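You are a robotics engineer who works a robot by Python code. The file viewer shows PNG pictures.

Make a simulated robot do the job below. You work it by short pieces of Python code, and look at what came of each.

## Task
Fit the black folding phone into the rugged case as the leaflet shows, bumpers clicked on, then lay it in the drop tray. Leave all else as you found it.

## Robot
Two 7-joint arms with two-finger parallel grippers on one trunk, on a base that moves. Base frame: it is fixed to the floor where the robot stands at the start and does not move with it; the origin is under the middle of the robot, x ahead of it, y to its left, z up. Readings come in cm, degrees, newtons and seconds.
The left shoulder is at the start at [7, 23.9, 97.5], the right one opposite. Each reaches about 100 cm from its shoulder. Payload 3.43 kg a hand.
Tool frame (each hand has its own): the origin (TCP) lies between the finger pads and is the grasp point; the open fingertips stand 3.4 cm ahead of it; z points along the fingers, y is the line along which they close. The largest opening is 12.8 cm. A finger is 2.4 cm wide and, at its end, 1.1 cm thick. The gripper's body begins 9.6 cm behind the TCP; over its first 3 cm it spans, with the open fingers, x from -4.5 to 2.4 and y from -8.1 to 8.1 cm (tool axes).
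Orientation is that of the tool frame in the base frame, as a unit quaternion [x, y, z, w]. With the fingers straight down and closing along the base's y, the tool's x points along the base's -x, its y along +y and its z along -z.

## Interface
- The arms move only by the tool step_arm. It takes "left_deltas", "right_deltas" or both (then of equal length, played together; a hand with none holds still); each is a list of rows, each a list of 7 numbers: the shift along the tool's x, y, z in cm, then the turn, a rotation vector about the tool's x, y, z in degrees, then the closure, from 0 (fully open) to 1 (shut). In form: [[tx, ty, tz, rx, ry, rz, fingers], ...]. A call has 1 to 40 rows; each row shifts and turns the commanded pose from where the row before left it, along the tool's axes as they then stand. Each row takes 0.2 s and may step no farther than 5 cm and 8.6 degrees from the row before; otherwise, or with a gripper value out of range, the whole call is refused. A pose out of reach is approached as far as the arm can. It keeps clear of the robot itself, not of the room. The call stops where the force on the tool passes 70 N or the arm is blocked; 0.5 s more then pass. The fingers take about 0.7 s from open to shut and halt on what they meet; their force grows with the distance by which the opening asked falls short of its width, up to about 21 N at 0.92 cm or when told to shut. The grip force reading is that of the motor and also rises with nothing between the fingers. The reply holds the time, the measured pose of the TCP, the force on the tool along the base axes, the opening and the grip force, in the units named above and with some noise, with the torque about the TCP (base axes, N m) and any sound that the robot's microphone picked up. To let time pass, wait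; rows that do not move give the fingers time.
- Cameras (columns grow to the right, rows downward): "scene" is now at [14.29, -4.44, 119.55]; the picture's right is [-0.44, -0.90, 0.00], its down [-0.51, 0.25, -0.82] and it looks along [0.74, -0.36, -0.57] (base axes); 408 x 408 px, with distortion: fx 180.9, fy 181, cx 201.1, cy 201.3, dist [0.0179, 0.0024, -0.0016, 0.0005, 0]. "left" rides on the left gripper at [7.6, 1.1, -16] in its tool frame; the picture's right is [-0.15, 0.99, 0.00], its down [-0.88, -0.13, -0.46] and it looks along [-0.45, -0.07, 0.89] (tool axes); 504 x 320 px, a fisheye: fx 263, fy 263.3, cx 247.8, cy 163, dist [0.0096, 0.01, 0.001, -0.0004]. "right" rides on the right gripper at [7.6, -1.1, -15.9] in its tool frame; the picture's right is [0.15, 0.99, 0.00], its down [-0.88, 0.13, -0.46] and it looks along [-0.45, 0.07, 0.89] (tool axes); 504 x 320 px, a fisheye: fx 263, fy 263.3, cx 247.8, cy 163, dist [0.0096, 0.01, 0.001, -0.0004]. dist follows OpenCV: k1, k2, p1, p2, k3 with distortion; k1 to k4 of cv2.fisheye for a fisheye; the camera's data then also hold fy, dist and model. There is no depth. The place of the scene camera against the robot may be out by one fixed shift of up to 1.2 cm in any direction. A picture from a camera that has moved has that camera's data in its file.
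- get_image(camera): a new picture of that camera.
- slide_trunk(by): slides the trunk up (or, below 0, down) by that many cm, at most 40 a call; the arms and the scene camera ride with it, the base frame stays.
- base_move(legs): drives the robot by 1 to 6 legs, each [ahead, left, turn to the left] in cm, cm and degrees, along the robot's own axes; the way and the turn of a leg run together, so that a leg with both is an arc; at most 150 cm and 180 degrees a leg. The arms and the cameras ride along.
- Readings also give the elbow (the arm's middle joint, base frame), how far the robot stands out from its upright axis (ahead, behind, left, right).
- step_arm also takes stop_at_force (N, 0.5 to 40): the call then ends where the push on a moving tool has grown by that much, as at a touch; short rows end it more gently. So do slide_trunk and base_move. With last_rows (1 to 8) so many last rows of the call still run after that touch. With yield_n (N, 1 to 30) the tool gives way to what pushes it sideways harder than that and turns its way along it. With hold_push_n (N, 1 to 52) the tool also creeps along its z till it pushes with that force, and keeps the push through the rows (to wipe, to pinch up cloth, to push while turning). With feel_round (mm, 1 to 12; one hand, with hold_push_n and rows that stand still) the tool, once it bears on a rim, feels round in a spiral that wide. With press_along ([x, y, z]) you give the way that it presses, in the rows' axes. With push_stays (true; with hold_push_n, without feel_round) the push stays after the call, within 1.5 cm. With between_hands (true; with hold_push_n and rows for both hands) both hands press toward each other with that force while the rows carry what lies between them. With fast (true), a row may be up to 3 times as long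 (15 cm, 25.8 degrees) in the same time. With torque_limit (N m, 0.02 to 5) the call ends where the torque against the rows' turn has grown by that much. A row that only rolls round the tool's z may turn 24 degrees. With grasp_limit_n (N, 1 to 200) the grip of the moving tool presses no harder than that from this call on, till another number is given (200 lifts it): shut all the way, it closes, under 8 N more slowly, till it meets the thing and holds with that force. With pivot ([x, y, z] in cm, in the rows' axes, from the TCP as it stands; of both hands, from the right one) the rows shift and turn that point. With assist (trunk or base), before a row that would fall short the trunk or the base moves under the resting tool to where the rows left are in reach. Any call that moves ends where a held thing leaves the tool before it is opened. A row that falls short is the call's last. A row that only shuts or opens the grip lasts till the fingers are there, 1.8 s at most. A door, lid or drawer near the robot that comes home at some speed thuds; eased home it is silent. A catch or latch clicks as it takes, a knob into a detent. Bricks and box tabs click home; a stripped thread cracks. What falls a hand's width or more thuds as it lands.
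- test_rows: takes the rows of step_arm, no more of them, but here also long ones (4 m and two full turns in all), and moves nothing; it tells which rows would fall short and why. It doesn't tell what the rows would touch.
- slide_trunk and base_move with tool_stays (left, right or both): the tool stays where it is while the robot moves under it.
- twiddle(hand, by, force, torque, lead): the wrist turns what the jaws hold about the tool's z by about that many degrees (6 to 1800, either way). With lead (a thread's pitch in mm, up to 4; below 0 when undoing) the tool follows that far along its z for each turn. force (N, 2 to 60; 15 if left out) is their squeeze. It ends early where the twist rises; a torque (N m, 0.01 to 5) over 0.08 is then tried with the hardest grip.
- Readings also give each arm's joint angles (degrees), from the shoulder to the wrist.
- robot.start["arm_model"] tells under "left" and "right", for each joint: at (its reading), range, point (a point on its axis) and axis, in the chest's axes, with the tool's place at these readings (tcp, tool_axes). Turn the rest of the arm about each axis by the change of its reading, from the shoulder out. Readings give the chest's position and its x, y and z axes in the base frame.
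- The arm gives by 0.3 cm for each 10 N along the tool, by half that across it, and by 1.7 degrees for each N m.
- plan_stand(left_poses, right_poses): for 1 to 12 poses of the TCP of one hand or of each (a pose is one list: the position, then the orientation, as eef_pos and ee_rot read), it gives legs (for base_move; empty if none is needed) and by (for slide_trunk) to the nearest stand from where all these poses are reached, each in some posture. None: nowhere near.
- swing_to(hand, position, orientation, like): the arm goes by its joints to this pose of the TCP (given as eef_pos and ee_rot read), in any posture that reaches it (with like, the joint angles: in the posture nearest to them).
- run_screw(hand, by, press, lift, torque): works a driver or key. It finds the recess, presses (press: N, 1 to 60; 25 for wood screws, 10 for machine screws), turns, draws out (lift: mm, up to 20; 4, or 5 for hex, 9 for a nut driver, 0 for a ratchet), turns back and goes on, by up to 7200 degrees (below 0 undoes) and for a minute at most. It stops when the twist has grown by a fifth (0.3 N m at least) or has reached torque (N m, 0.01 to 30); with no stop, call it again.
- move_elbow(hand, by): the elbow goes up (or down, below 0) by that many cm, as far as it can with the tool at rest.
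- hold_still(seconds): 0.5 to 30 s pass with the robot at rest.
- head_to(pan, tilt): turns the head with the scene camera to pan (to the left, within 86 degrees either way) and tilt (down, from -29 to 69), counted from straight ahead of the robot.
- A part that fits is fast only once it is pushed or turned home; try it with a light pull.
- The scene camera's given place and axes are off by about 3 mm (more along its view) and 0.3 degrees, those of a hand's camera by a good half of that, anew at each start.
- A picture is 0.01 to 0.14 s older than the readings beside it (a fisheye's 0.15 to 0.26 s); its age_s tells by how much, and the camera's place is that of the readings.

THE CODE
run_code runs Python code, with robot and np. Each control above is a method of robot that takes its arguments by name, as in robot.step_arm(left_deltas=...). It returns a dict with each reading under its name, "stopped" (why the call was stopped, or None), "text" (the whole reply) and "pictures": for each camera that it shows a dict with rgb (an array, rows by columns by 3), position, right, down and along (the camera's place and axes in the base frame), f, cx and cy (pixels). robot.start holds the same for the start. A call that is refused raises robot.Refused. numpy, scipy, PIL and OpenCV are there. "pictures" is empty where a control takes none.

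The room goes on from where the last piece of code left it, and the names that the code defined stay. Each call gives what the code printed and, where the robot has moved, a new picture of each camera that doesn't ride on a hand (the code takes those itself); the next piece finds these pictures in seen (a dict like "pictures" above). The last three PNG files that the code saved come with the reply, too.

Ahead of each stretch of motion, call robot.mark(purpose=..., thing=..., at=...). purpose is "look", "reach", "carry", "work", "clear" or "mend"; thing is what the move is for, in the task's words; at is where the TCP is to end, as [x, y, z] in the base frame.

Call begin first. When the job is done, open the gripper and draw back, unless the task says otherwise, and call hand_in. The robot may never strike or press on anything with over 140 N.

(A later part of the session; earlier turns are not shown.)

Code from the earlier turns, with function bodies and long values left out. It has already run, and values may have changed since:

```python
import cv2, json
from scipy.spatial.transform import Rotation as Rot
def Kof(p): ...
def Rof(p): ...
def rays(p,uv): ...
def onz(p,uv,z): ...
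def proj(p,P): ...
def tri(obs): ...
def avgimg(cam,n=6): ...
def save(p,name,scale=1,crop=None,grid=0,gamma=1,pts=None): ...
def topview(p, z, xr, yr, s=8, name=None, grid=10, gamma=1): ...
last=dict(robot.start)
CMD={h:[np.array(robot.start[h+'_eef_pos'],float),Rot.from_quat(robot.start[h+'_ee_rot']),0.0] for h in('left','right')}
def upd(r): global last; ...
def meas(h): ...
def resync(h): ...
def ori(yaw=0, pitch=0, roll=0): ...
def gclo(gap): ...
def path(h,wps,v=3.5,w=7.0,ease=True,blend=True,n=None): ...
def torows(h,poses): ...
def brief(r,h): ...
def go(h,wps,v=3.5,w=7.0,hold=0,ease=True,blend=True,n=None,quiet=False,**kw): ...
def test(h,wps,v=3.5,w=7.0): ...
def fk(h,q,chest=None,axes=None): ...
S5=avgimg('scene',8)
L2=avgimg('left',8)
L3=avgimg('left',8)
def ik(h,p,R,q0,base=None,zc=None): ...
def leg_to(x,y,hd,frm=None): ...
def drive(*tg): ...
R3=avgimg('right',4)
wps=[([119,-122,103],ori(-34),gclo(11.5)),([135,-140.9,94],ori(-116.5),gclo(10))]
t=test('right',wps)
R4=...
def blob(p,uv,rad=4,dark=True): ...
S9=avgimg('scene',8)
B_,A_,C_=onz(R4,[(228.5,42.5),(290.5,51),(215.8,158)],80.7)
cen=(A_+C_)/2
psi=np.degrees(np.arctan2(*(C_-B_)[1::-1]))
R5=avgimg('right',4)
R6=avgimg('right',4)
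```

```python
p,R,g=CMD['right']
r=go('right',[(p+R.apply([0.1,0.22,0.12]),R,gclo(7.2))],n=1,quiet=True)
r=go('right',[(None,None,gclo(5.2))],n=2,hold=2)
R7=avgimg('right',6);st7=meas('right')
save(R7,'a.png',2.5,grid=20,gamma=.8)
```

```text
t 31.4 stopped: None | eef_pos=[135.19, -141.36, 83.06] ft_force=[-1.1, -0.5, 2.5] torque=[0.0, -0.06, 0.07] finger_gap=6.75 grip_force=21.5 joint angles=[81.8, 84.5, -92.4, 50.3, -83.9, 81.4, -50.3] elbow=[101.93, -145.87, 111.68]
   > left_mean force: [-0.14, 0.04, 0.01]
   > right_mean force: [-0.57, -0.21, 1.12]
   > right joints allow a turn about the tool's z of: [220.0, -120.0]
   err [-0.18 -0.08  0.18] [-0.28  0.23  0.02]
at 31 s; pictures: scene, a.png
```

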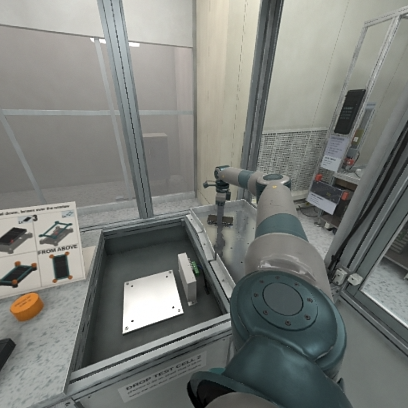

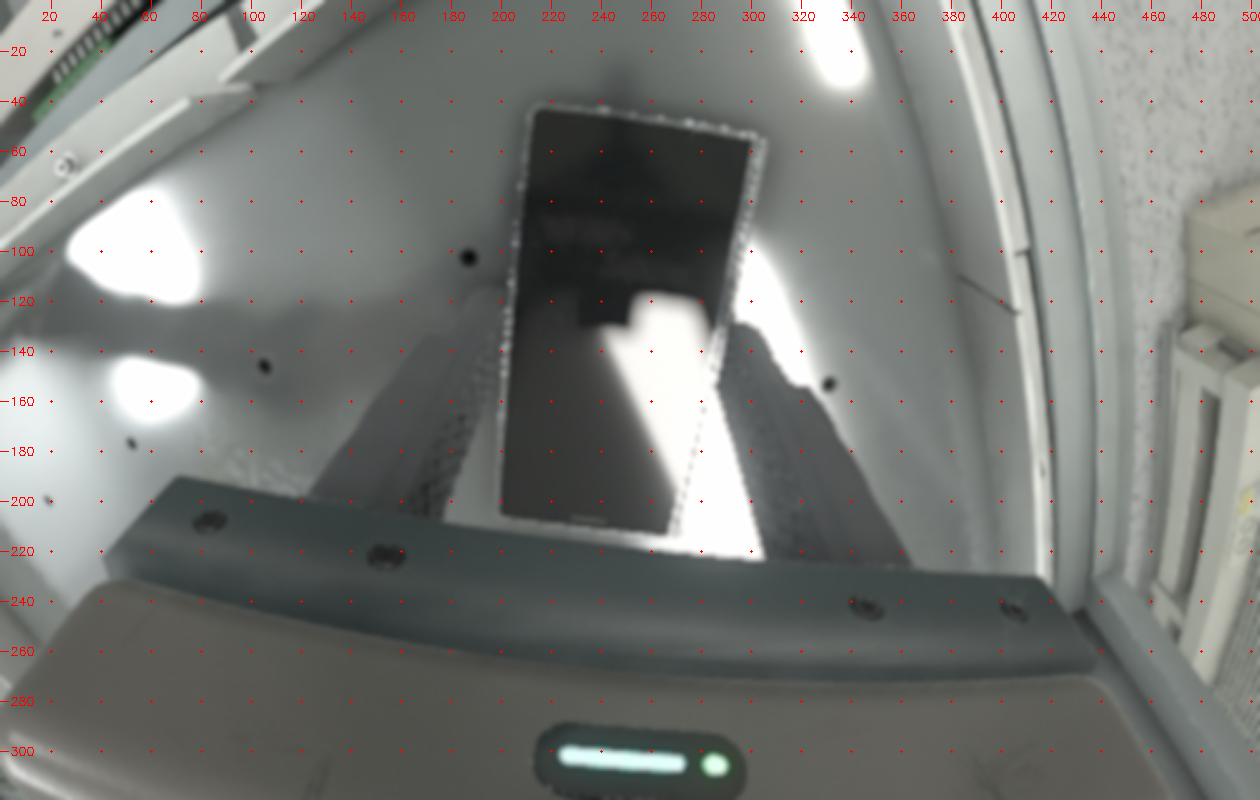

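```python
print('rack top',tri([(S5,(208.7,193)),(L3,(148,90))]),tri([(S5,(223,194.5)),(L3,(124.5,93)),(L2,(108,173))]))
def lean(psi,bearing,ang):
    b=np.radians(bearing);return Rot.from_rotvec(np.radians(ang)*np.array([np.sin(b),-np.cos(b),0]))*ori(psi)
print(lean(0,0,30).apply([0,0,1]))
def rel(x,y,z,base=None):
    b=base or last['robot x, y, heading'];return Rot.from_euler('z',b[2],degrees=True).apply([x,y,z])+[b[0],b[1],0]
hd=last['robot x, y, heading'][2]
p,R,g=CMD['right']
pc=rel(55,-24,108);Rc=lean(hd-33.7,hd+95,35)
wr=[(p+[0,0,8],R,g),(pc,Rc,g)]
test('right',wr,v=3,w=6)
pl=rel(45,6,100);Rl=ori(hd-45,60)
test('left',[(pl,Rl,0)])
print(pc,pl)
q,e,pts=ik('left',pl,Rl,last['left_joint angles']);print(q,e,pts[[3,5]])
q,e,pts=ik('right',pc,Rc,last['right_joint angles']);print(q,e,pts[[3,5]])
# hand camera mounts
MNT={}
for h,pic,(p_,R_) in (('right',R7,st7),('left',avgimg('left',3),meas('left'))):
    MNT[h]=(R_.inv().apply(pic['position']-p_),R_.inv()*Rot.from_matrix(Rof(pic)));print(MNT[h][0],MNT[h][1].as_matrix().T)
def vcam(h,p_,R_):
    c=dict(R7);M=(R_*MNT[h][1]).as_matrix();c.update(position=p_+R_.apply(MNT[h][0]),right=M[:,0],down=M[:,1],along=M[:,2]);return c
print(proj(vcam('left',pl,Rl),[pc+Rc.apply([a,b,3.8]) for a in(-7,7) for b in(-3.4,3.4)]))
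W=(25,-52,40)
print(proj(vcam('left',rel(45,6,100,W),ori(-5,60)),[[77.8,-16.9,82],[78.7,-25,82],[94.2,-23.3,83],[93.3,-15.2,83]]))
```

```text
rack top (array([ 83.93, -64.7 ,  94.94]), [array([ 0.1, -0.1]), array([ 0.1, -0.2])]) (array([ 84.1 , -69.03,  94.63]), [array([ 0.1, -0.1]), array([0.8, 0. ]), array([-0.9, -0.1])])
[ 0.5   0.   -0.87]
every row is in reach
left hand would fall short: row 4, 5, 6, 7, 8, 9 (row 4: joint 4 at its end (1 is at the shoulder); short by 1.2 cm and 3.0 degrees; the last pose is in reach with the trunk moved by 20.0 cm; with assist the robot looks for a place from which the rows are in reach)
[ 97.46 -87.38 108.  ] [ 68.47 -74.73 100.  ]
[ 90.31  50.6  -90.11 144.    44.98 -51.14  61.87] 3.6119472728302355 [[ 26.41 -48.41 113.03]
 [ 52.4  -70.05 112.98]]
[ 105.82   58.43  -89.31  103.08  -52.28   78.54 -100.22] 0.00047139313653588033 [[ 107.35 -128.47  119.73]
 [ 108.27  -95.53  127.33]]
[  7.58  -1.09 -15.98] [[ 0.15  0.99 -0.  ]
 [-0.88  0.13 -0.46]
 [-0.45  0.07  0.89]]
[  7.4    1.09 -15.74] [[-0.15  0.99  0.  ]
 [-0.88 -0.13 -0.45]
 [-0.45 -0.07  0.89]]
[[191.85 181.69]
 [222.94 193.73]
 [151.38 217.83]
 [188.92 235.27]]
[[265.44  53.01]
 [218.59  64.3 ]
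 [244.89  93.91]
 [280.8   86.76]]
at 31 s; pictures: scene
```

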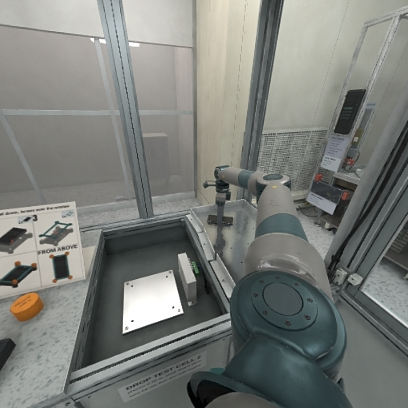

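```python
for (x,y,z,yw,pt) in [(53,8,103,-38,52),(54,8,101,-40,56)]:
    pl=rel(x,y,z);Rl=ori(hd+yw,pt);test('left',[(pl,Rl,0)])
    c=vcam('left',pl,Rl);d=c['position']-pc
    print(c['position'],np.linalg.norm(d),np.degrees(np.arcsin(d@Rc.apply([0,0,1])/np.linalg.norm(d))))
    print(proj(c,[pc+Rc.apply([a,b,3.8]) for a in(-7,7) for b in(-3.4,3.4)]).round().tolist())
    c=vcam('left',rel(x,y,z,W),ori(40+yw,pt));print(rel(x,y,z,W),c['position'])
    print(proj(c,[[77.8,-16.9,82],[78.7,-25,82],[94.2,-23.3,83],[93.3,-15.2,83]]).round().tolist())
```

```text
every row is in reach
[ 55.45 -69.32 106.86] 45.732412929751945 35.26915452507304
[[129.0, 192.0], [160.0, 206.0], [75.0, 221.0], [110.0, 241.0]]
[ 60.46 -11.8  103.  ] [ 43.48 -11.31 106.86]
[[207.0, 54.0], [160.0, 66.0], [193.0, 106.0], [230.0, 99.0]]
every row is in reach
[ 55.84 -68.02 103.67] 46.09934393103967 39.45191623679337
[[131.0, 193.0], [161.0, 207.0], [77.0, 228.0], [112.0, 249.0]]
[ 61.22 -11.16 101.  ] [ 44.04 -10.07 103.67]
[[204.0, 52.0], [156.0, 66.0], [193.0, 101.0], [231.0, 93.0]]
at 31 s; pictures: scene
```

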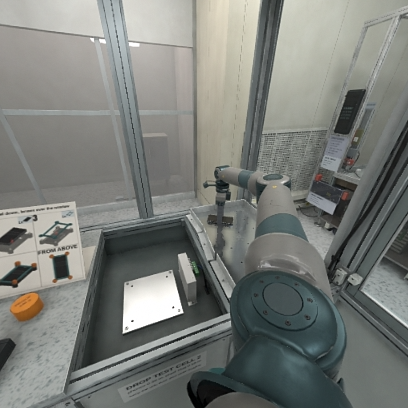

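```python
x,y,z,yw,pt=49,4,103,-58,56
pl=rel(x,y,z);Rl=ori(hd+yw,pt);t=test('left',[(pl,Rl,0)])
pc=rel(55,-24,106.5);wr=[(p+[0,0,8],R,g),(pc,Rc,g)]
c=vcam('left',pl,Rl)
print(proj(c,[pc+Rc.apply([a,b,3.8]) for a in(-7,7) for b in(-3.4,3.4)]).round().tolist())
def go2(wl,wr,v=3.5,w=7,**kw):
    a=path('left',wl,v,w);b=path('right',wr,v,w);n=max(len(a),len(b))
    a=path('left',wl,v,w,n=n);b=path('right',wr,v,w,n=n)
    r=upd(robot.step_arm(left_deltas=torows('left',a),right_deltas=torows('right',b),**kw))
    for h,ps in(('left',a),('right',b)):
        if r['stopped']: resync(h)
        else: CMD[h]=list(ps[-1])
        brief(r,h)
    return r
if 'every row' in t['text']:
    robot.mark(purpose='carry',thing='black folding phone',at=[85.8,-20.1,85.3])
    r=go2([(pl,Rl,0)],wr,v=3.2,w=6.5)
    L4=avgimg('left',8);R8=avgimg('right',4);st8=meas('right')
    save(L4,'a.png',2.5,grid=20);save(L4,'b.png',8,(150,140,280,240),grid=10,gamma=.6);save(R8,'c.png',2.5,grid=20)
```

```text
every row is in reach
[[216.0, 166.0], [247.0, 178.0], [163.0, 197.0], [198.0, 215.0]]
t 37.8 stopped: None | eef_pos=[72.84, -72.97, 103.02] ft_force=[0.1, -0.1, 0.3] torque=[-0.01, 0.01, 0.0] finger_gap=12.77 grip_force=0.1 joint angles=[91.3, 49.5, -83.1, 142.8, 58.2, -50.8, 48.6] elbow=[27.38, -48.17, 113.53]
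   > left joints allow a turn about the tool's z of: [300.0, -160.0]
   > right joints allow a turn about the tool's z of: [300.0, -80.0]
t 37.8 stopped: None | eef_pos=[97.42, -87.37, 106.57] ft_force=[-0.6, 0.9, -3.1] torque=[-0.04, -0.03, 0.0] finger_gap=6.75 grip_force=21.0 joint angles=[97.3, 58.8, -78.2, 105.3, -56.7, 81.7, -96.2] elbow=[107.86, -128.2, 116.35]
   > left joints allow a turn about the tool's z of: [300.0, -160.0]
   > right joints allow a turn about the tool's z of: [300.0, -80.0]
at 38 s; pictures: scene, a.png, b.png, c.png
```

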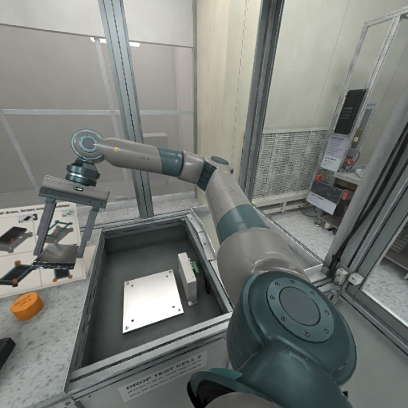

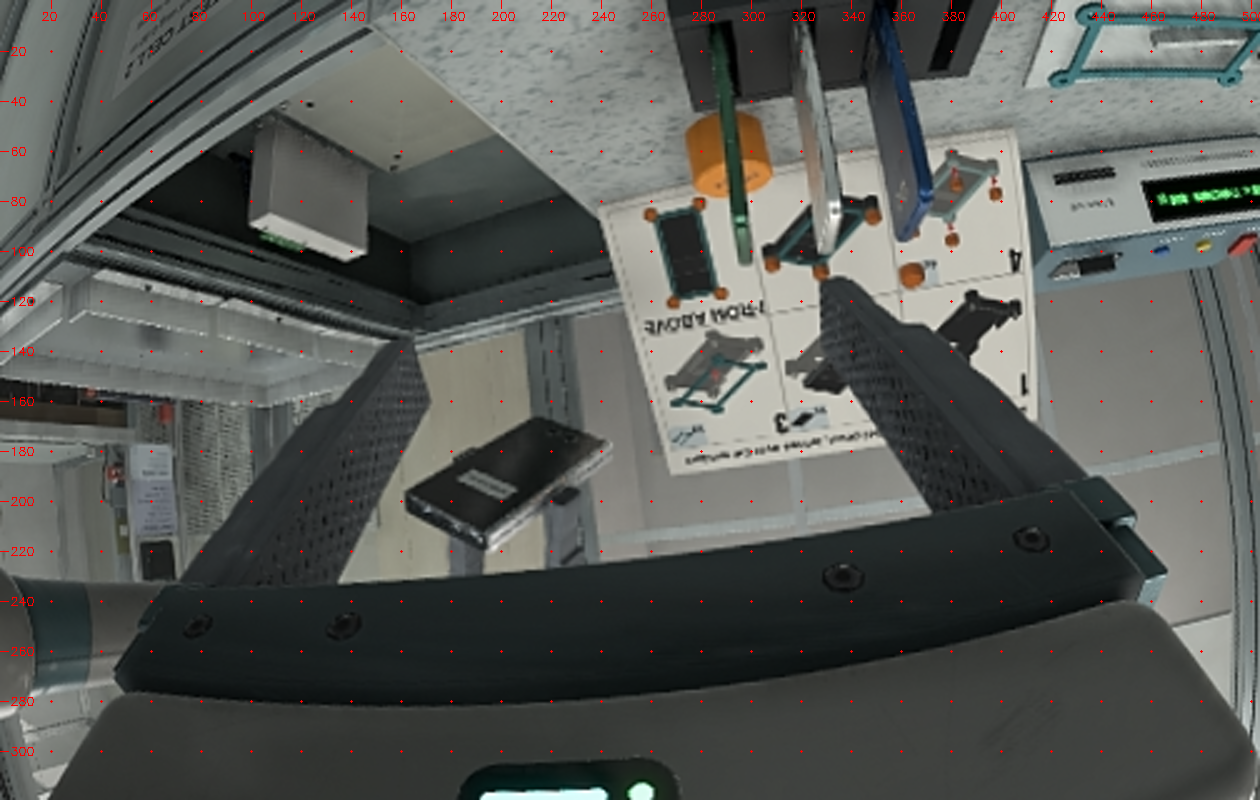

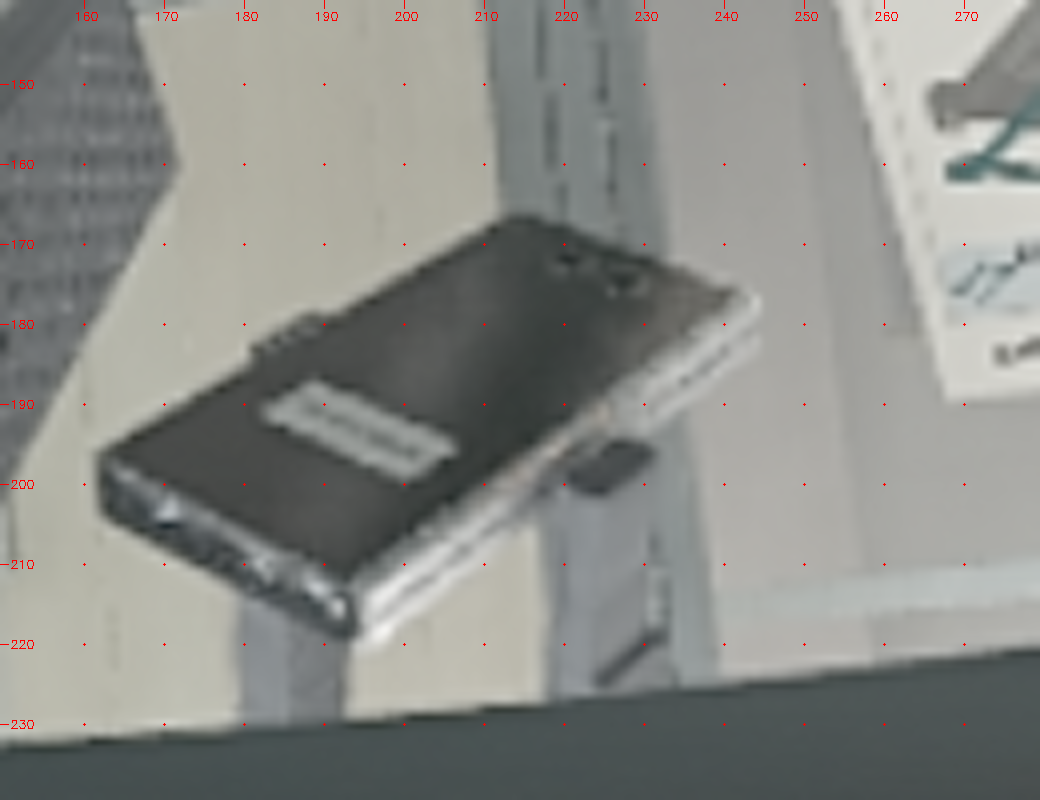

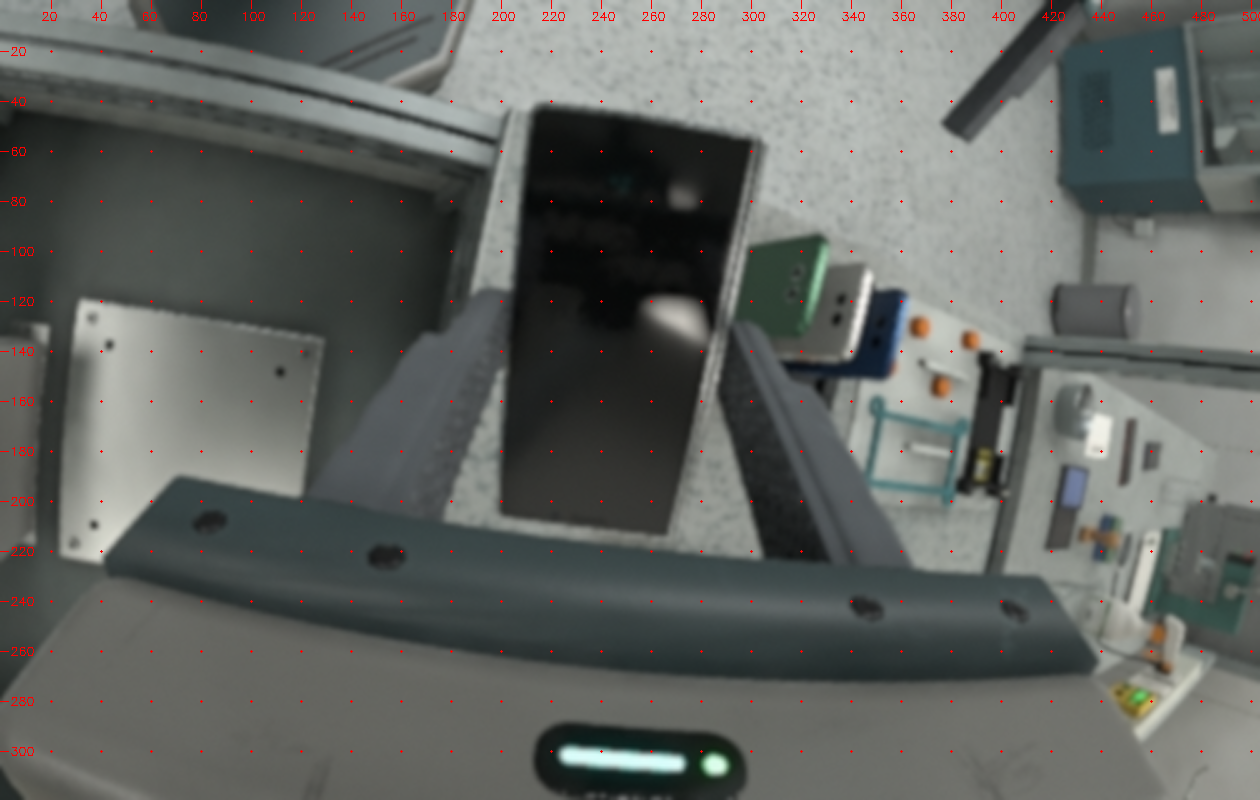

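```python
r=drive((25,-52,40))
r=upd(robot.head_to(pan=-14,tilt=45))
ps=[robot.get_image(camera='right')['pictures']['right'] for _ in range(12)]
print(np.array([q['position'] for q in ps]));print(np.degrees([ (Rot.from_matrix(Rof(q))*Rot.from_matrix(Rof(ps[0])).inv()).as_rotvec() for q in ps]))
R9=avgimg('right',8);L5=avgimg('left',8);S10=avgimg('scene',6);st9=meas('right')
save(R9,'a.png',2.5,grid=20);save(L5,'b.png',2.5,grid=20);save(S10,'c.png',3,grid=20)
```

```text
None
clock: 41.7
left_eef_pos: [60.25, -17.45, 103.05]
left_ee_rot: [0.138, 0.872, -0.075, 0.463]
left_ft_force: [-0.1, -0.7, -0.3]
left_torque: [0.0, 0.0, -0.01]
left_finger_gap: 12.77
left_grip_force: 0.0
left_joint angles: [91.3, 49.5, -83.1, 142.8, 58.2, -50.8, 48.6]
left_elbow: [18.86, 13.6, 113.49]
right_eef_pos: [82.51, -35.16, 106.51]
right_ee_rot: [-0.05, 0.953, 0.222, -0.2]
right_ft_force: [-0.9, 0.6, -2.2]
right_torque: [0.01, -0.04, 0.01]
right_finger_gap: 6.75
right_grip_force: 20.7
right_joint angles: [97.2, 58.8, -78.2, 105.3, -56.7, 81.6, -96.3]
right_elbow: [87.1, -76.83, 116.71]
trunk travel left (down, up): [-60.5, 33.5]
robot x, y, heading: [25.06, -52.21, 40.0]
stands out: [61.7, 29.9, 61.6, 66.8]
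chest position: [25.62, -51.94, 112.49]
chest axes: [[0.766, 0.6429, -0.004], [-0.6429, 0.766, 0.0003], [0.0032, 0.0023, 1.0]]
head pan, tilt: [-61.9, 27.9]
[[ 82.04 -44.01 121.83]
 [ 82.04 -44.01 121.83]
 [ 82.04 -44.01 121.83]
 [ 82.04 -44.01 121.83]
 [ 82.04 -44.01 121.83]
 [ 82.04 -44.01 121.83]
 [ 82.04 -44.01 121.83]
 [ 82.04 -44.01 121.83]
 [ 82.04 -44.01 121.83]
 [ 82.04 -44.01 121.83]
 [ 82.04 -44.01 121.83]
 [ 82.04 -44.01 121.83]]
[[0. 0. 0.]
 [0. 0. 0.]
 [0. 0. 0.]
 [0. 0. 0.]
 [0. 0. 0.]
 [0. 0. 0.]
 [0. 0. 0.]
 [0. 0. 0.]
 [0. 0. 0.]
 [0. 0. 0.]
 [0. 0. 0.]
 [0. 0. 0.]]
at 43 s; pictures: scene, a.png, b.png, c.png
```

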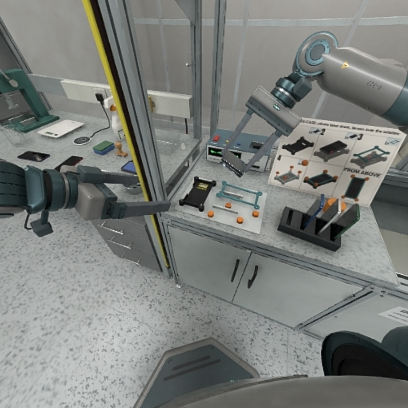

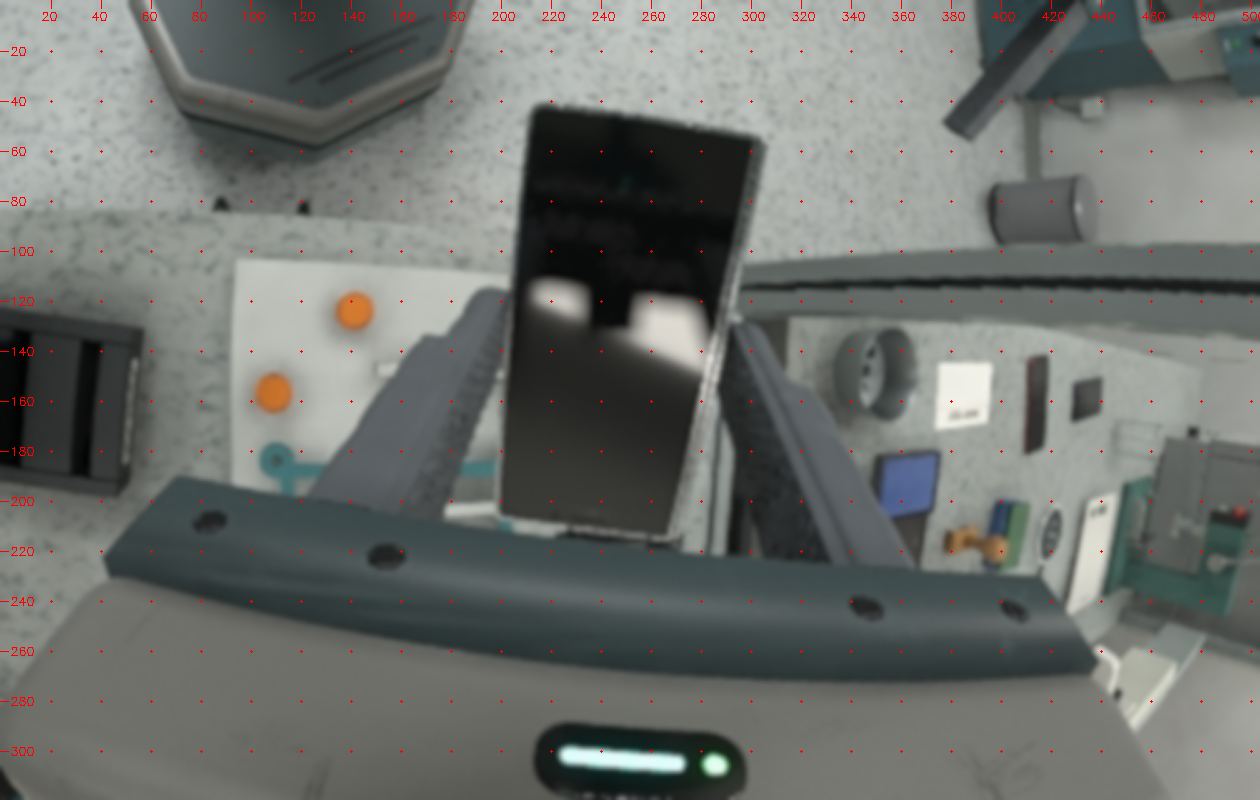

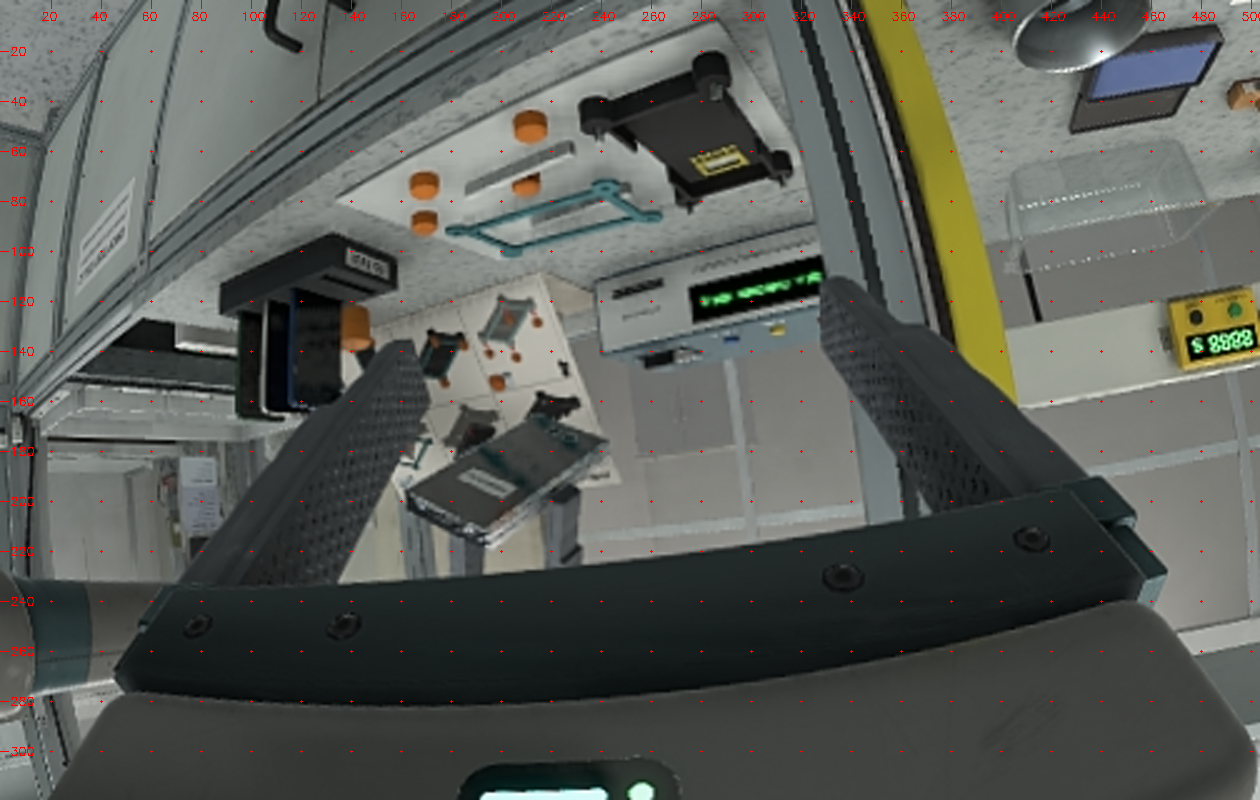

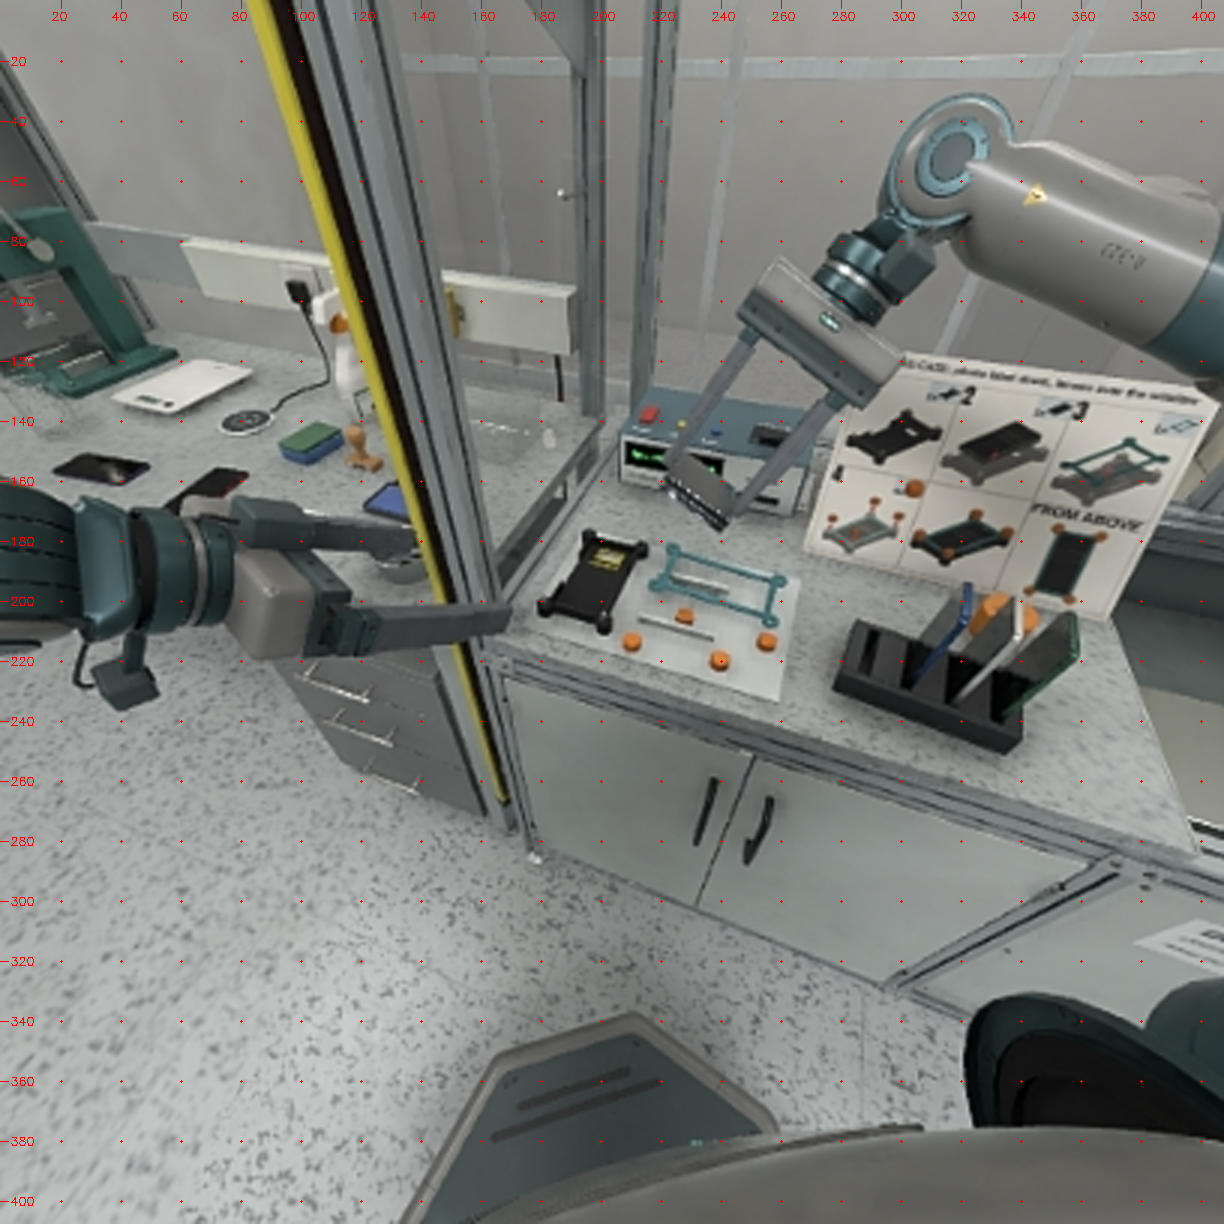

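```python
for pic,(p_,R_) in ((R7,st7),(R8,st8),(R9,st9),(L5,meas('left'))):
    print(np.round(R_.inv().apply(pic['position']-p_),3).tolist(),np.degrees((R_.inv()*Rot.from_matrix(Rof(pic))).as_rotvec()))
print(last['text'])
save(L5,'a.png',11,(220,5,335,100),grid=5,gamma=.55)
save(L2,'b.png',12,(355,45,450,135),grid=5,gamma=.55)
save(L3,'c.png',13,(335,0,415,85),grid=5,gamma=.55)
```

```text
[7.575, -1.095, -15.975] [-22.37 -19.22  79.95]
[7.912, -1.093, -15.907] [-22.23 -19.28  79.91]
[7.539, -1.109, -15.949] [-22.44 -19.26  79.9 ]
[7.68, 1.16, -15.998] [-19.85 -23.24  96.44]
clock: 43.3
left_eef_pos: [60.25, -17.48, 103.06]
left_ee_rot: [0.137, 0.872, -0.074, 0.464]
left_ft_force: [-1.0, -0.1, -0.4]
left_torque: [0.03, 0.01, -0.01]
left_finger_gap: 12.77
left_grip_force: 0.2
left_joint angles: [91.3, 49.5, -83.1, 142.8, 58.2, -50.8, 48.6]
left_elbow: [18.86, 13.6, 113.49]
right_eef_pos: [82.52, -35.19, 106.52]
right_ee_rot: [-0.051, 0.953, 0.222, -0.199]
right_ft_force: [-0.5, 0.1, -3.5]
right_torque: [-0.01, -0.03, 0.0]
right_finger_gap: 6.75
right_grip_force: 21.0
right_joint angles: [97.2, 58.8, -78.2, 105.3, -56.7, 81.6, -96.3]
right_elbow: [87.1, -76.83, 116.71]
trunk travel left (down, up): [-60.5, 33.5]
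robot x, y, heading: [25.06, -52.21, 40.0]
stands out: [61.7, 29.9, 61.6, 66.9]
chest position: [25.63, -51.97, 112.49]
chest axes: [[0.766, 0.6428, -0.0038], [-0.6428, 0.766, 0.0005], [0.0033, 0.0021, 1.0]]
head pan, tilt: [-14.0, 45.0]
at 43 s; pictures: a.png, b.png, c.png
```

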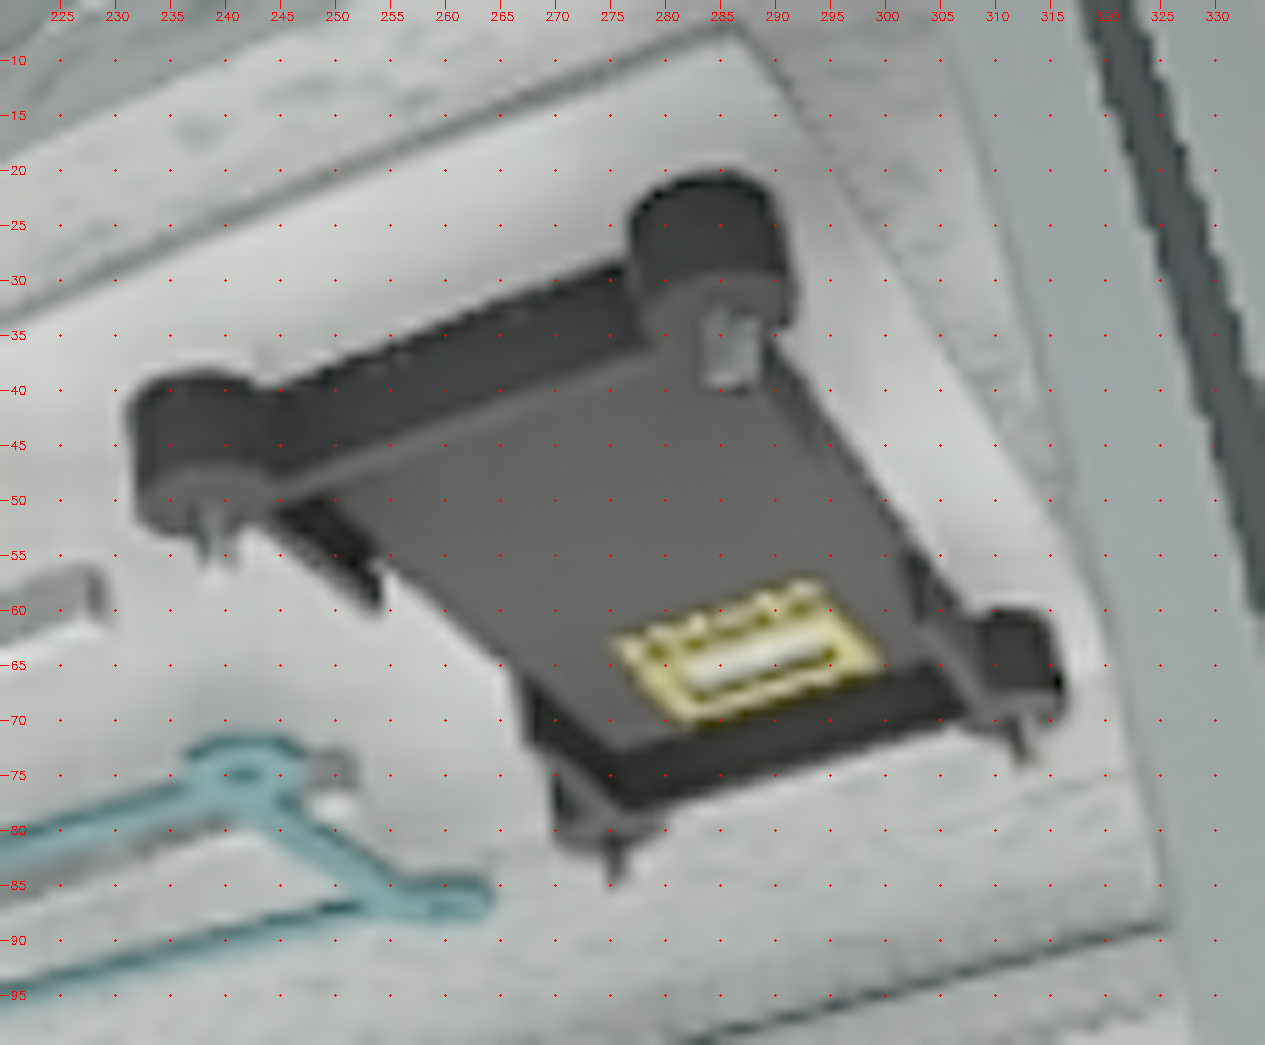

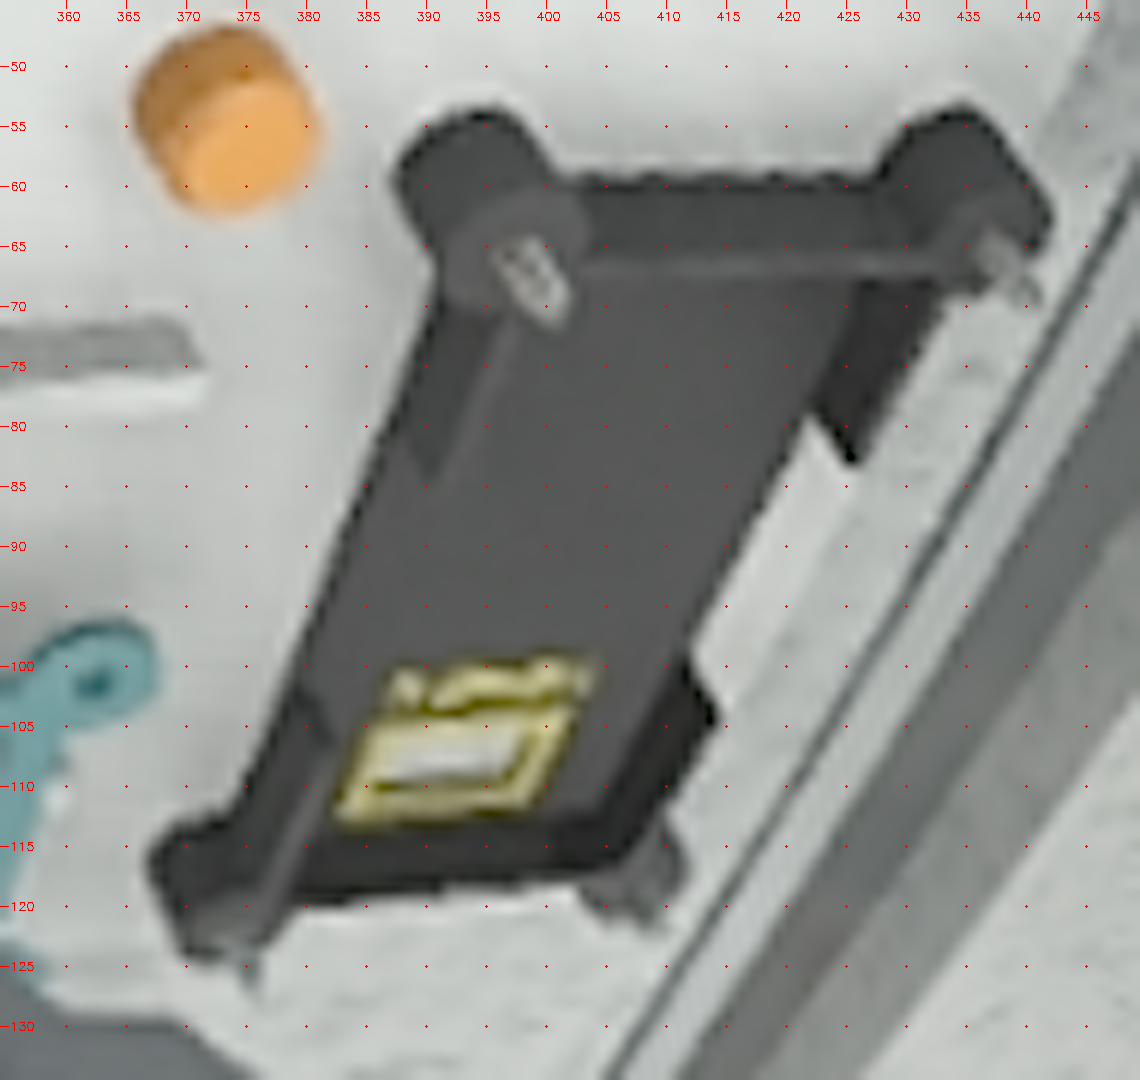

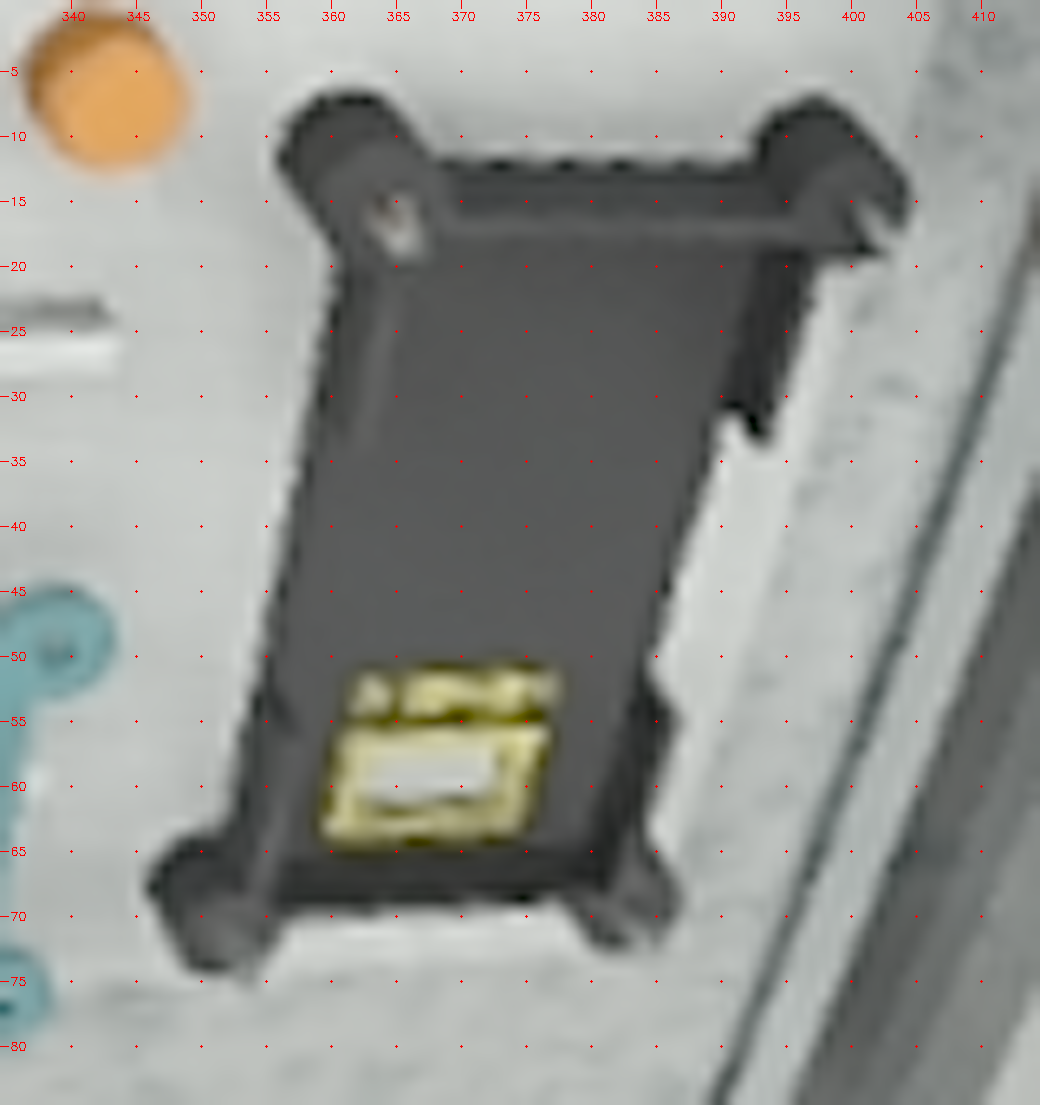

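```python
import time,os,shutil
print(os.cpu_count(),shutil.which('gcc'))
def cast(o,D,prims):
    # prims: (kind,R,t,params,cls0) ; returns class id per ray (0 = background)
    n=len(D);tb=np.full(n,1e9,np.float32);cl=np.zeros(n,np.int16);cache={}
    for kind,R,t,pa,c0 in prims:
        if kind=='box':
            lo,hi=np.array(pa[0],np.float32),np.array(pa[1],np.float32);cc=(lo+hi)/2;rad=np.linalg.norm(hi-lo)/2
        else:
            cx,cy,r,z0,z1=pa[:5];cc=np.array([cx,cy,(z0+z1)/2]);rad=np.hypot(r,(z1-z0)/2)
        v=R@cc+t-o;dist=np.linalg.norm(v)
        idx=np.nonzero(D@(v/dist).astype(np.float32)>np.sqrt(max(0,1-(rad/dist)**2))-1e-5)[0]
        if not len(idx): continue
        d=D[idx]@R.astype(np.float32);oo=(R.T@(o-t)).astype(np.float32)
        with np.errstate(all='ignore'):
            if kind=='box':
                t1=(lo-oo)/d;t2=(hi-oo)/d;tn=np.minimum(t1,t2);tf=np.maximum(t1,t2)
                te=np.maximum(np.maximum(tn[:,0],tn[:,1]),tn[:,2]);tx=np.minimum(np.minimum(tf[:,0],tf[:,1]),tf[:,2])
                ok=te<tx;c=np.where(te==tn[:,2],0,np.where(te==tn[:,0],1,2))
            else:
                ox,oy=oo[0]-np.float32(cx),oo[1]-np.float32(cy);a=d[:,0]**2+d[:,1]**2;b=ox*d[:,0]+oy*d[:,1]
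                cr=(ox*d[:,1]-oy*d[:,0])**2
                s=np.sqrt(a*np.float32(r*r)-cr);ta=(-b-s)/a;tc=(-b+s)/a
                t1=(np.float32(z0)-oo[2])/d[:,2];t2=(np.float32(z1)-oo[2])/d[:,2];tz=np.minimum(t1,t2);tzf=np.maximum(t1,t2)
                te=np.maximum(ta,tz);tx=np.minimum(tc,tzf);ok=te<tx
                c=np.where(te==tz,0,np.where(np.abs(ox+te*d[:,0])>np.abs(oy+te*d[:,1]),1,2))
                if kind=='ring':
                    s=np.sqrt(a*np.float32(pa[5]**2)-cr);ha=(-b-s)/a;hc=(-b+s)/a
                    inh=(te>ha)&(te<hc);te=np.where(inh,hc,te);c=np.where(inh,1,c);ok=te<tx
        ok&=(te<tb[idx])&(te>0);j=idx[ok];tb[j]=te[ok];cl[j]=c0+c[ok]
    return cl
class View:
    def __init__(s,pic,crop,sig,cam,stand,ss=3,maskfn=None):
        s.pic,s.crop,s.sig,s.cam,s.stand,s.ss=pic,crop,sig,cam,stand,ss
        x0,y0,x1,y1=crop;s.h,s.w=y1-y0,x1-x0
        rs=np.random.RandomState(0);yy,xx=np.mgrid[0:s.h*ss,0:s.w*ss]
        uv=np.c_[((xx+rs.rand(*xx.shape))/ss-.5+x0).ravel(),((yy+rs.rand(*xx.shape))/ss-.5+y0).ravel()]
        s.Dc=(rays(pic,uv)@Rof(pic)).astype(np.float32);s.img=np.asarray(pic['rgb'],np.float32)[y0:y1,x0:x1];s.excl=np.zeros((s.h,s.w),bool)
    def exclude(s,poly):
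        m=np.zeros((s.h,s.w),np.uint8);cv2.fillPoly(m,[np.round(np.array(poly)-s.crop[:2]).astype(np.int32)],1);s.excl|=m>0
    def pose(s,P):
        R=Rof(s.pic);o=np.array(s.pic['position'],float);c=s.cam
        o=o+R@np.array([P.get(c+k,0) for k in('tx','ty','tz')]);R=R@Rot.from_rotvec(np.radians([P.get(c+k,0) for k in('rx','ry','rz')])).as_matrix()
        o=o+np.array([P.get(s.stand+k,0) for k in('tx','ty','tz')]);return o,R
    def cpic(s,P):
        o,R=s.pose(P);c=dict(s.pic);c.update(position=o,right=R[:,0],down=R[:,1],along=R[:,2]);return c
    def classes(s,P,model):
        o,R=s.pose(P);return cast(o,s.Dc@R.T.astype(np.float32),model(P,s)).reshape(s.h*s.ss,s.w*s.ss)
    def down(s,a): return cv2.GaussianBlur(cv2.resize(a,(s.w,s.h),interpolation=cv2.INTER_AREA),(0,0),s.sig)
    def setup(s,P,model,band=3):
        cl=s.classes(P,model);fg=s.down((cl>0).astype(np.float32))
        k=cv2.getStructuringElement(cv2.MORPH_ELLIPSE,(2*band+1,2*band+1))
        ig=cv2.dilate((s.down((cl>=90).astype(np.float32))>.1).astype(np.uint8),np.ones((3,3),np.uint8))>0
        s.mask=(cv2.dilate((fg>.3).astype(np.uint8),k)>0)&~s.excl&~ig
        wb=((cv2.dilate((fg>.05).astype(np.uint8),np.ones((3,3),np.uint8))==0)&~s.excl).astype(np.float32)
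        s.bg=(cv2.GaussianBlur(s.img*wb[...,None],(0,0),2)+1e-4*170)/(cv2.GaussianBlur(wb,(0,0),2)[...,None]+1e-4)
        ids=[i for i in np.unique(cl) if i>0];A=np.stack([s.down((cl==i).astype(np.float32))[s.mask] for i in ids],1)
        y=(s.img-s.bg*(1-fg[...,None]))[s.mask];col=np.linalg.solve(A.T@A+.01*np.eye(len(ids)),A.T@y+.01*60)
        s.lut=np.zeros((100,4),np.float32);s.lut[1:]=[60,60,60,1]
        for i,c in zip(ids,col): s.lut[i,:3]=np.clip(c,0,255)
    def render(s,P,model):
        a=s.down(s.lut[s.classes(P,model)]);return a[...,:3]+s.bg*(1-a[...,3:])
    def res(s,P,model): return (s.render(P,model)-s.img)[s.mask].ravel()
def fit(P,free,views,model,iters=6,sd=40,band=3,verbose=True,P0=None):
    # free: name -> (step, prior sigma)
    P=dict(P);P0=dict(P0 or P);ks=list(free)
    for it in range(iters):
        H=np.diag([1/free[k][1]**2 for k in ks]);gq=np.array([(P.get(k,0)-P0.get(k,0))/free[k][1]**2 for k in ks]);rms=[]
        for v in views:
            v.setup(P,model,band);r0=v.res(P,model);rms.append(round(float(np.sqrt((r0**2).mean())),1));w=1/(1+(r0/40)**2)/sd**2;J=np.zeros((len(r0),len(ks)),np.float32)
            for i,k in enumerate(ks):
                if k[0]=='_' and not(k.startswith(v.cam) or k.startswith(v.stand)): continue
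                h=free[k][0];Q=dict(P);Q[k]=P.get(k,0)+h;a=v.res(Q,model);Q[k]-=2*h;J[:,i]=(a-v.res(Q,model))/(2*h)
            H=H+J.T@(J*w[:,None]);gq=gq+J.T@(r0*w)
        dx=-np.linalg.solve(H,gq)
        for k,d in zip(ks,dx): P[k]=P.get(k,0)+float(d)
        if verbose: print(it,rms,round(np.abs(dx/np.array([free[k][0] for k in ks])).max(),2))
    sdv=np.sqrt(np.diag(np.linalg.inv(H)));print(' '.join('%s=%.3f(%.3f)'%(k,P[k],e) for k,e in zip(ks,sdv)))
    return P
def show(P,views,model,name,sc=4,gamma=.6):
    rows=[]
    for v in views:
        v.setup(P,model);r=v.render(P,model);d=np.clip(128+2*(r-v.img),0,255)*v.mask[...,None]
        g=lambda a:255*(np.clip(a,0,255)/255)**gamma
        rows.append(np.concatenate([g(v.img),g(np.where(v.mask[...,None],r,v.img)),d],1))
    Wd=max(r.shape[1] for r in rows);save(np.concatenate([np.pad(r,((0,0),(0,Wd-r.shape[1]),(0,0))) for r in rows],0),name,sc)
def Rz(a): return Rot.from_euler('z',a,degrees=True).as_matrix()
def shell_prims(P,pins=True):
    R=Rz(P['syaw']);t=np.array([P['sx'],P['sy'],P['z0']]);a,b,w,h=P['a'],P['b'],P['w'],P['h'];o=[('box',R,t,([-a,-b,0],[a,b,P['fl']]),1)]
    for sx in(-1,1):
        o.append(('box',R,t,([min(sx*a,sx*(a-w)),-b,0],[max(sx*a,sx*(a-w)),b,h]),1))
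        for sy in(-1,1):
            o.append(('box',R,t,([min(sx*a,sx*P['gp']),min(sy*b,sy*(b-w)),0],[max(sx*a,sx*P['gp']),max(sy*b,sy*(b-w)),h]),1))
            o.append(('cyl',R,t,(sx*P['pa'],sy*P['pb'],P['pr'],0,P['ph']),1))
            if pins: o.append(('cyl',R,t,(sx*P['pa'],sy*P['pb'],P['pinr'],0,P['pinh']),4))
    return o
def bump_prims(P,which=(0,1,2,3)): return [('cyl',np.eye(3),np.array([0,0,P['z0']]),(P['b%dx'%i],P['b%dy'%i],P['br'],0,P['bh']),7) for i in which]
print(tri([(L5,(286,39)),(L2,(439.5,69)),(L3,(403,17.7))]),tri([(L5,(239,55.5)),(L2,(400.3,70)),(L3,(365.7,18))]),tri([(L5,(275.6,84.3)),(L2,(375.3,126.5))]),tri([(L5,(312.7,73.7)),(L2,(409,121.5))]))
print(tri([(L5,(285.3,33.5)),(L2,(436.8,65))]),tri([(L5,(238.7,50.5)),(L2,(397.7,66))]))
print(tri([(L5,(299.7,65)),(L2,(398,111.7)),(L3,(374.8,63.7))]),tri([(L5,(281.5,71)),(L2,(382.3,113)),(L3,(359,64.3))]))
print(tri([(L5,(134,79.5)),(L2,(253.3,52)),(L3,(245.7,4.7)),(R9,(93.5,103))]))
```

```text
2 None
(array([ 78.35, -16.26,  83.36]), [array([-0. , -0.1]), array([-0.2,  0.2]), array([ 0.2, -0.1])]) (array([ 79.35, -24.47,  83.26]), [array([0.2, 0.4]), array([-1.4,  0.2]), array([ 1. , -0.6])]) (array([ 94.68, -22.89,  83.26]), [array([0.3, 0.5]), array([-0.2, -0.5])]) (array([ 93.72, -14.67,  83.17]), [array([-0.1, -0.1]), array([0. , 0.1])])
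(array([ 78.35, -16.18,  82.35]), [array([-0., -0.]), array([0., 0.])]) (array([ 79.19, -24.35,  82.38]), [array([0.2, 0.2]), array([-0.1, -0.3])])
(array([ 93.38, -16.82,  80.82]), [array([0.3, 0.3]), array([-0.3,  0.3]), array([ 0.1, -0.5])]) (array([ 93.64, -20.94,  80.94]), [array([ 0., -0.]), array([-1. ,  0.5]), array([ 0.9, -0.5])])
(array([ 78.43, -47.34,  80.17]), [array([0.3, 0.3]), array([-1. ,  0.4]), array([ 0.1, -0.9]), array([0.6, 0.3])])
at 43 s; pictures: none, as the robot has not moved
```

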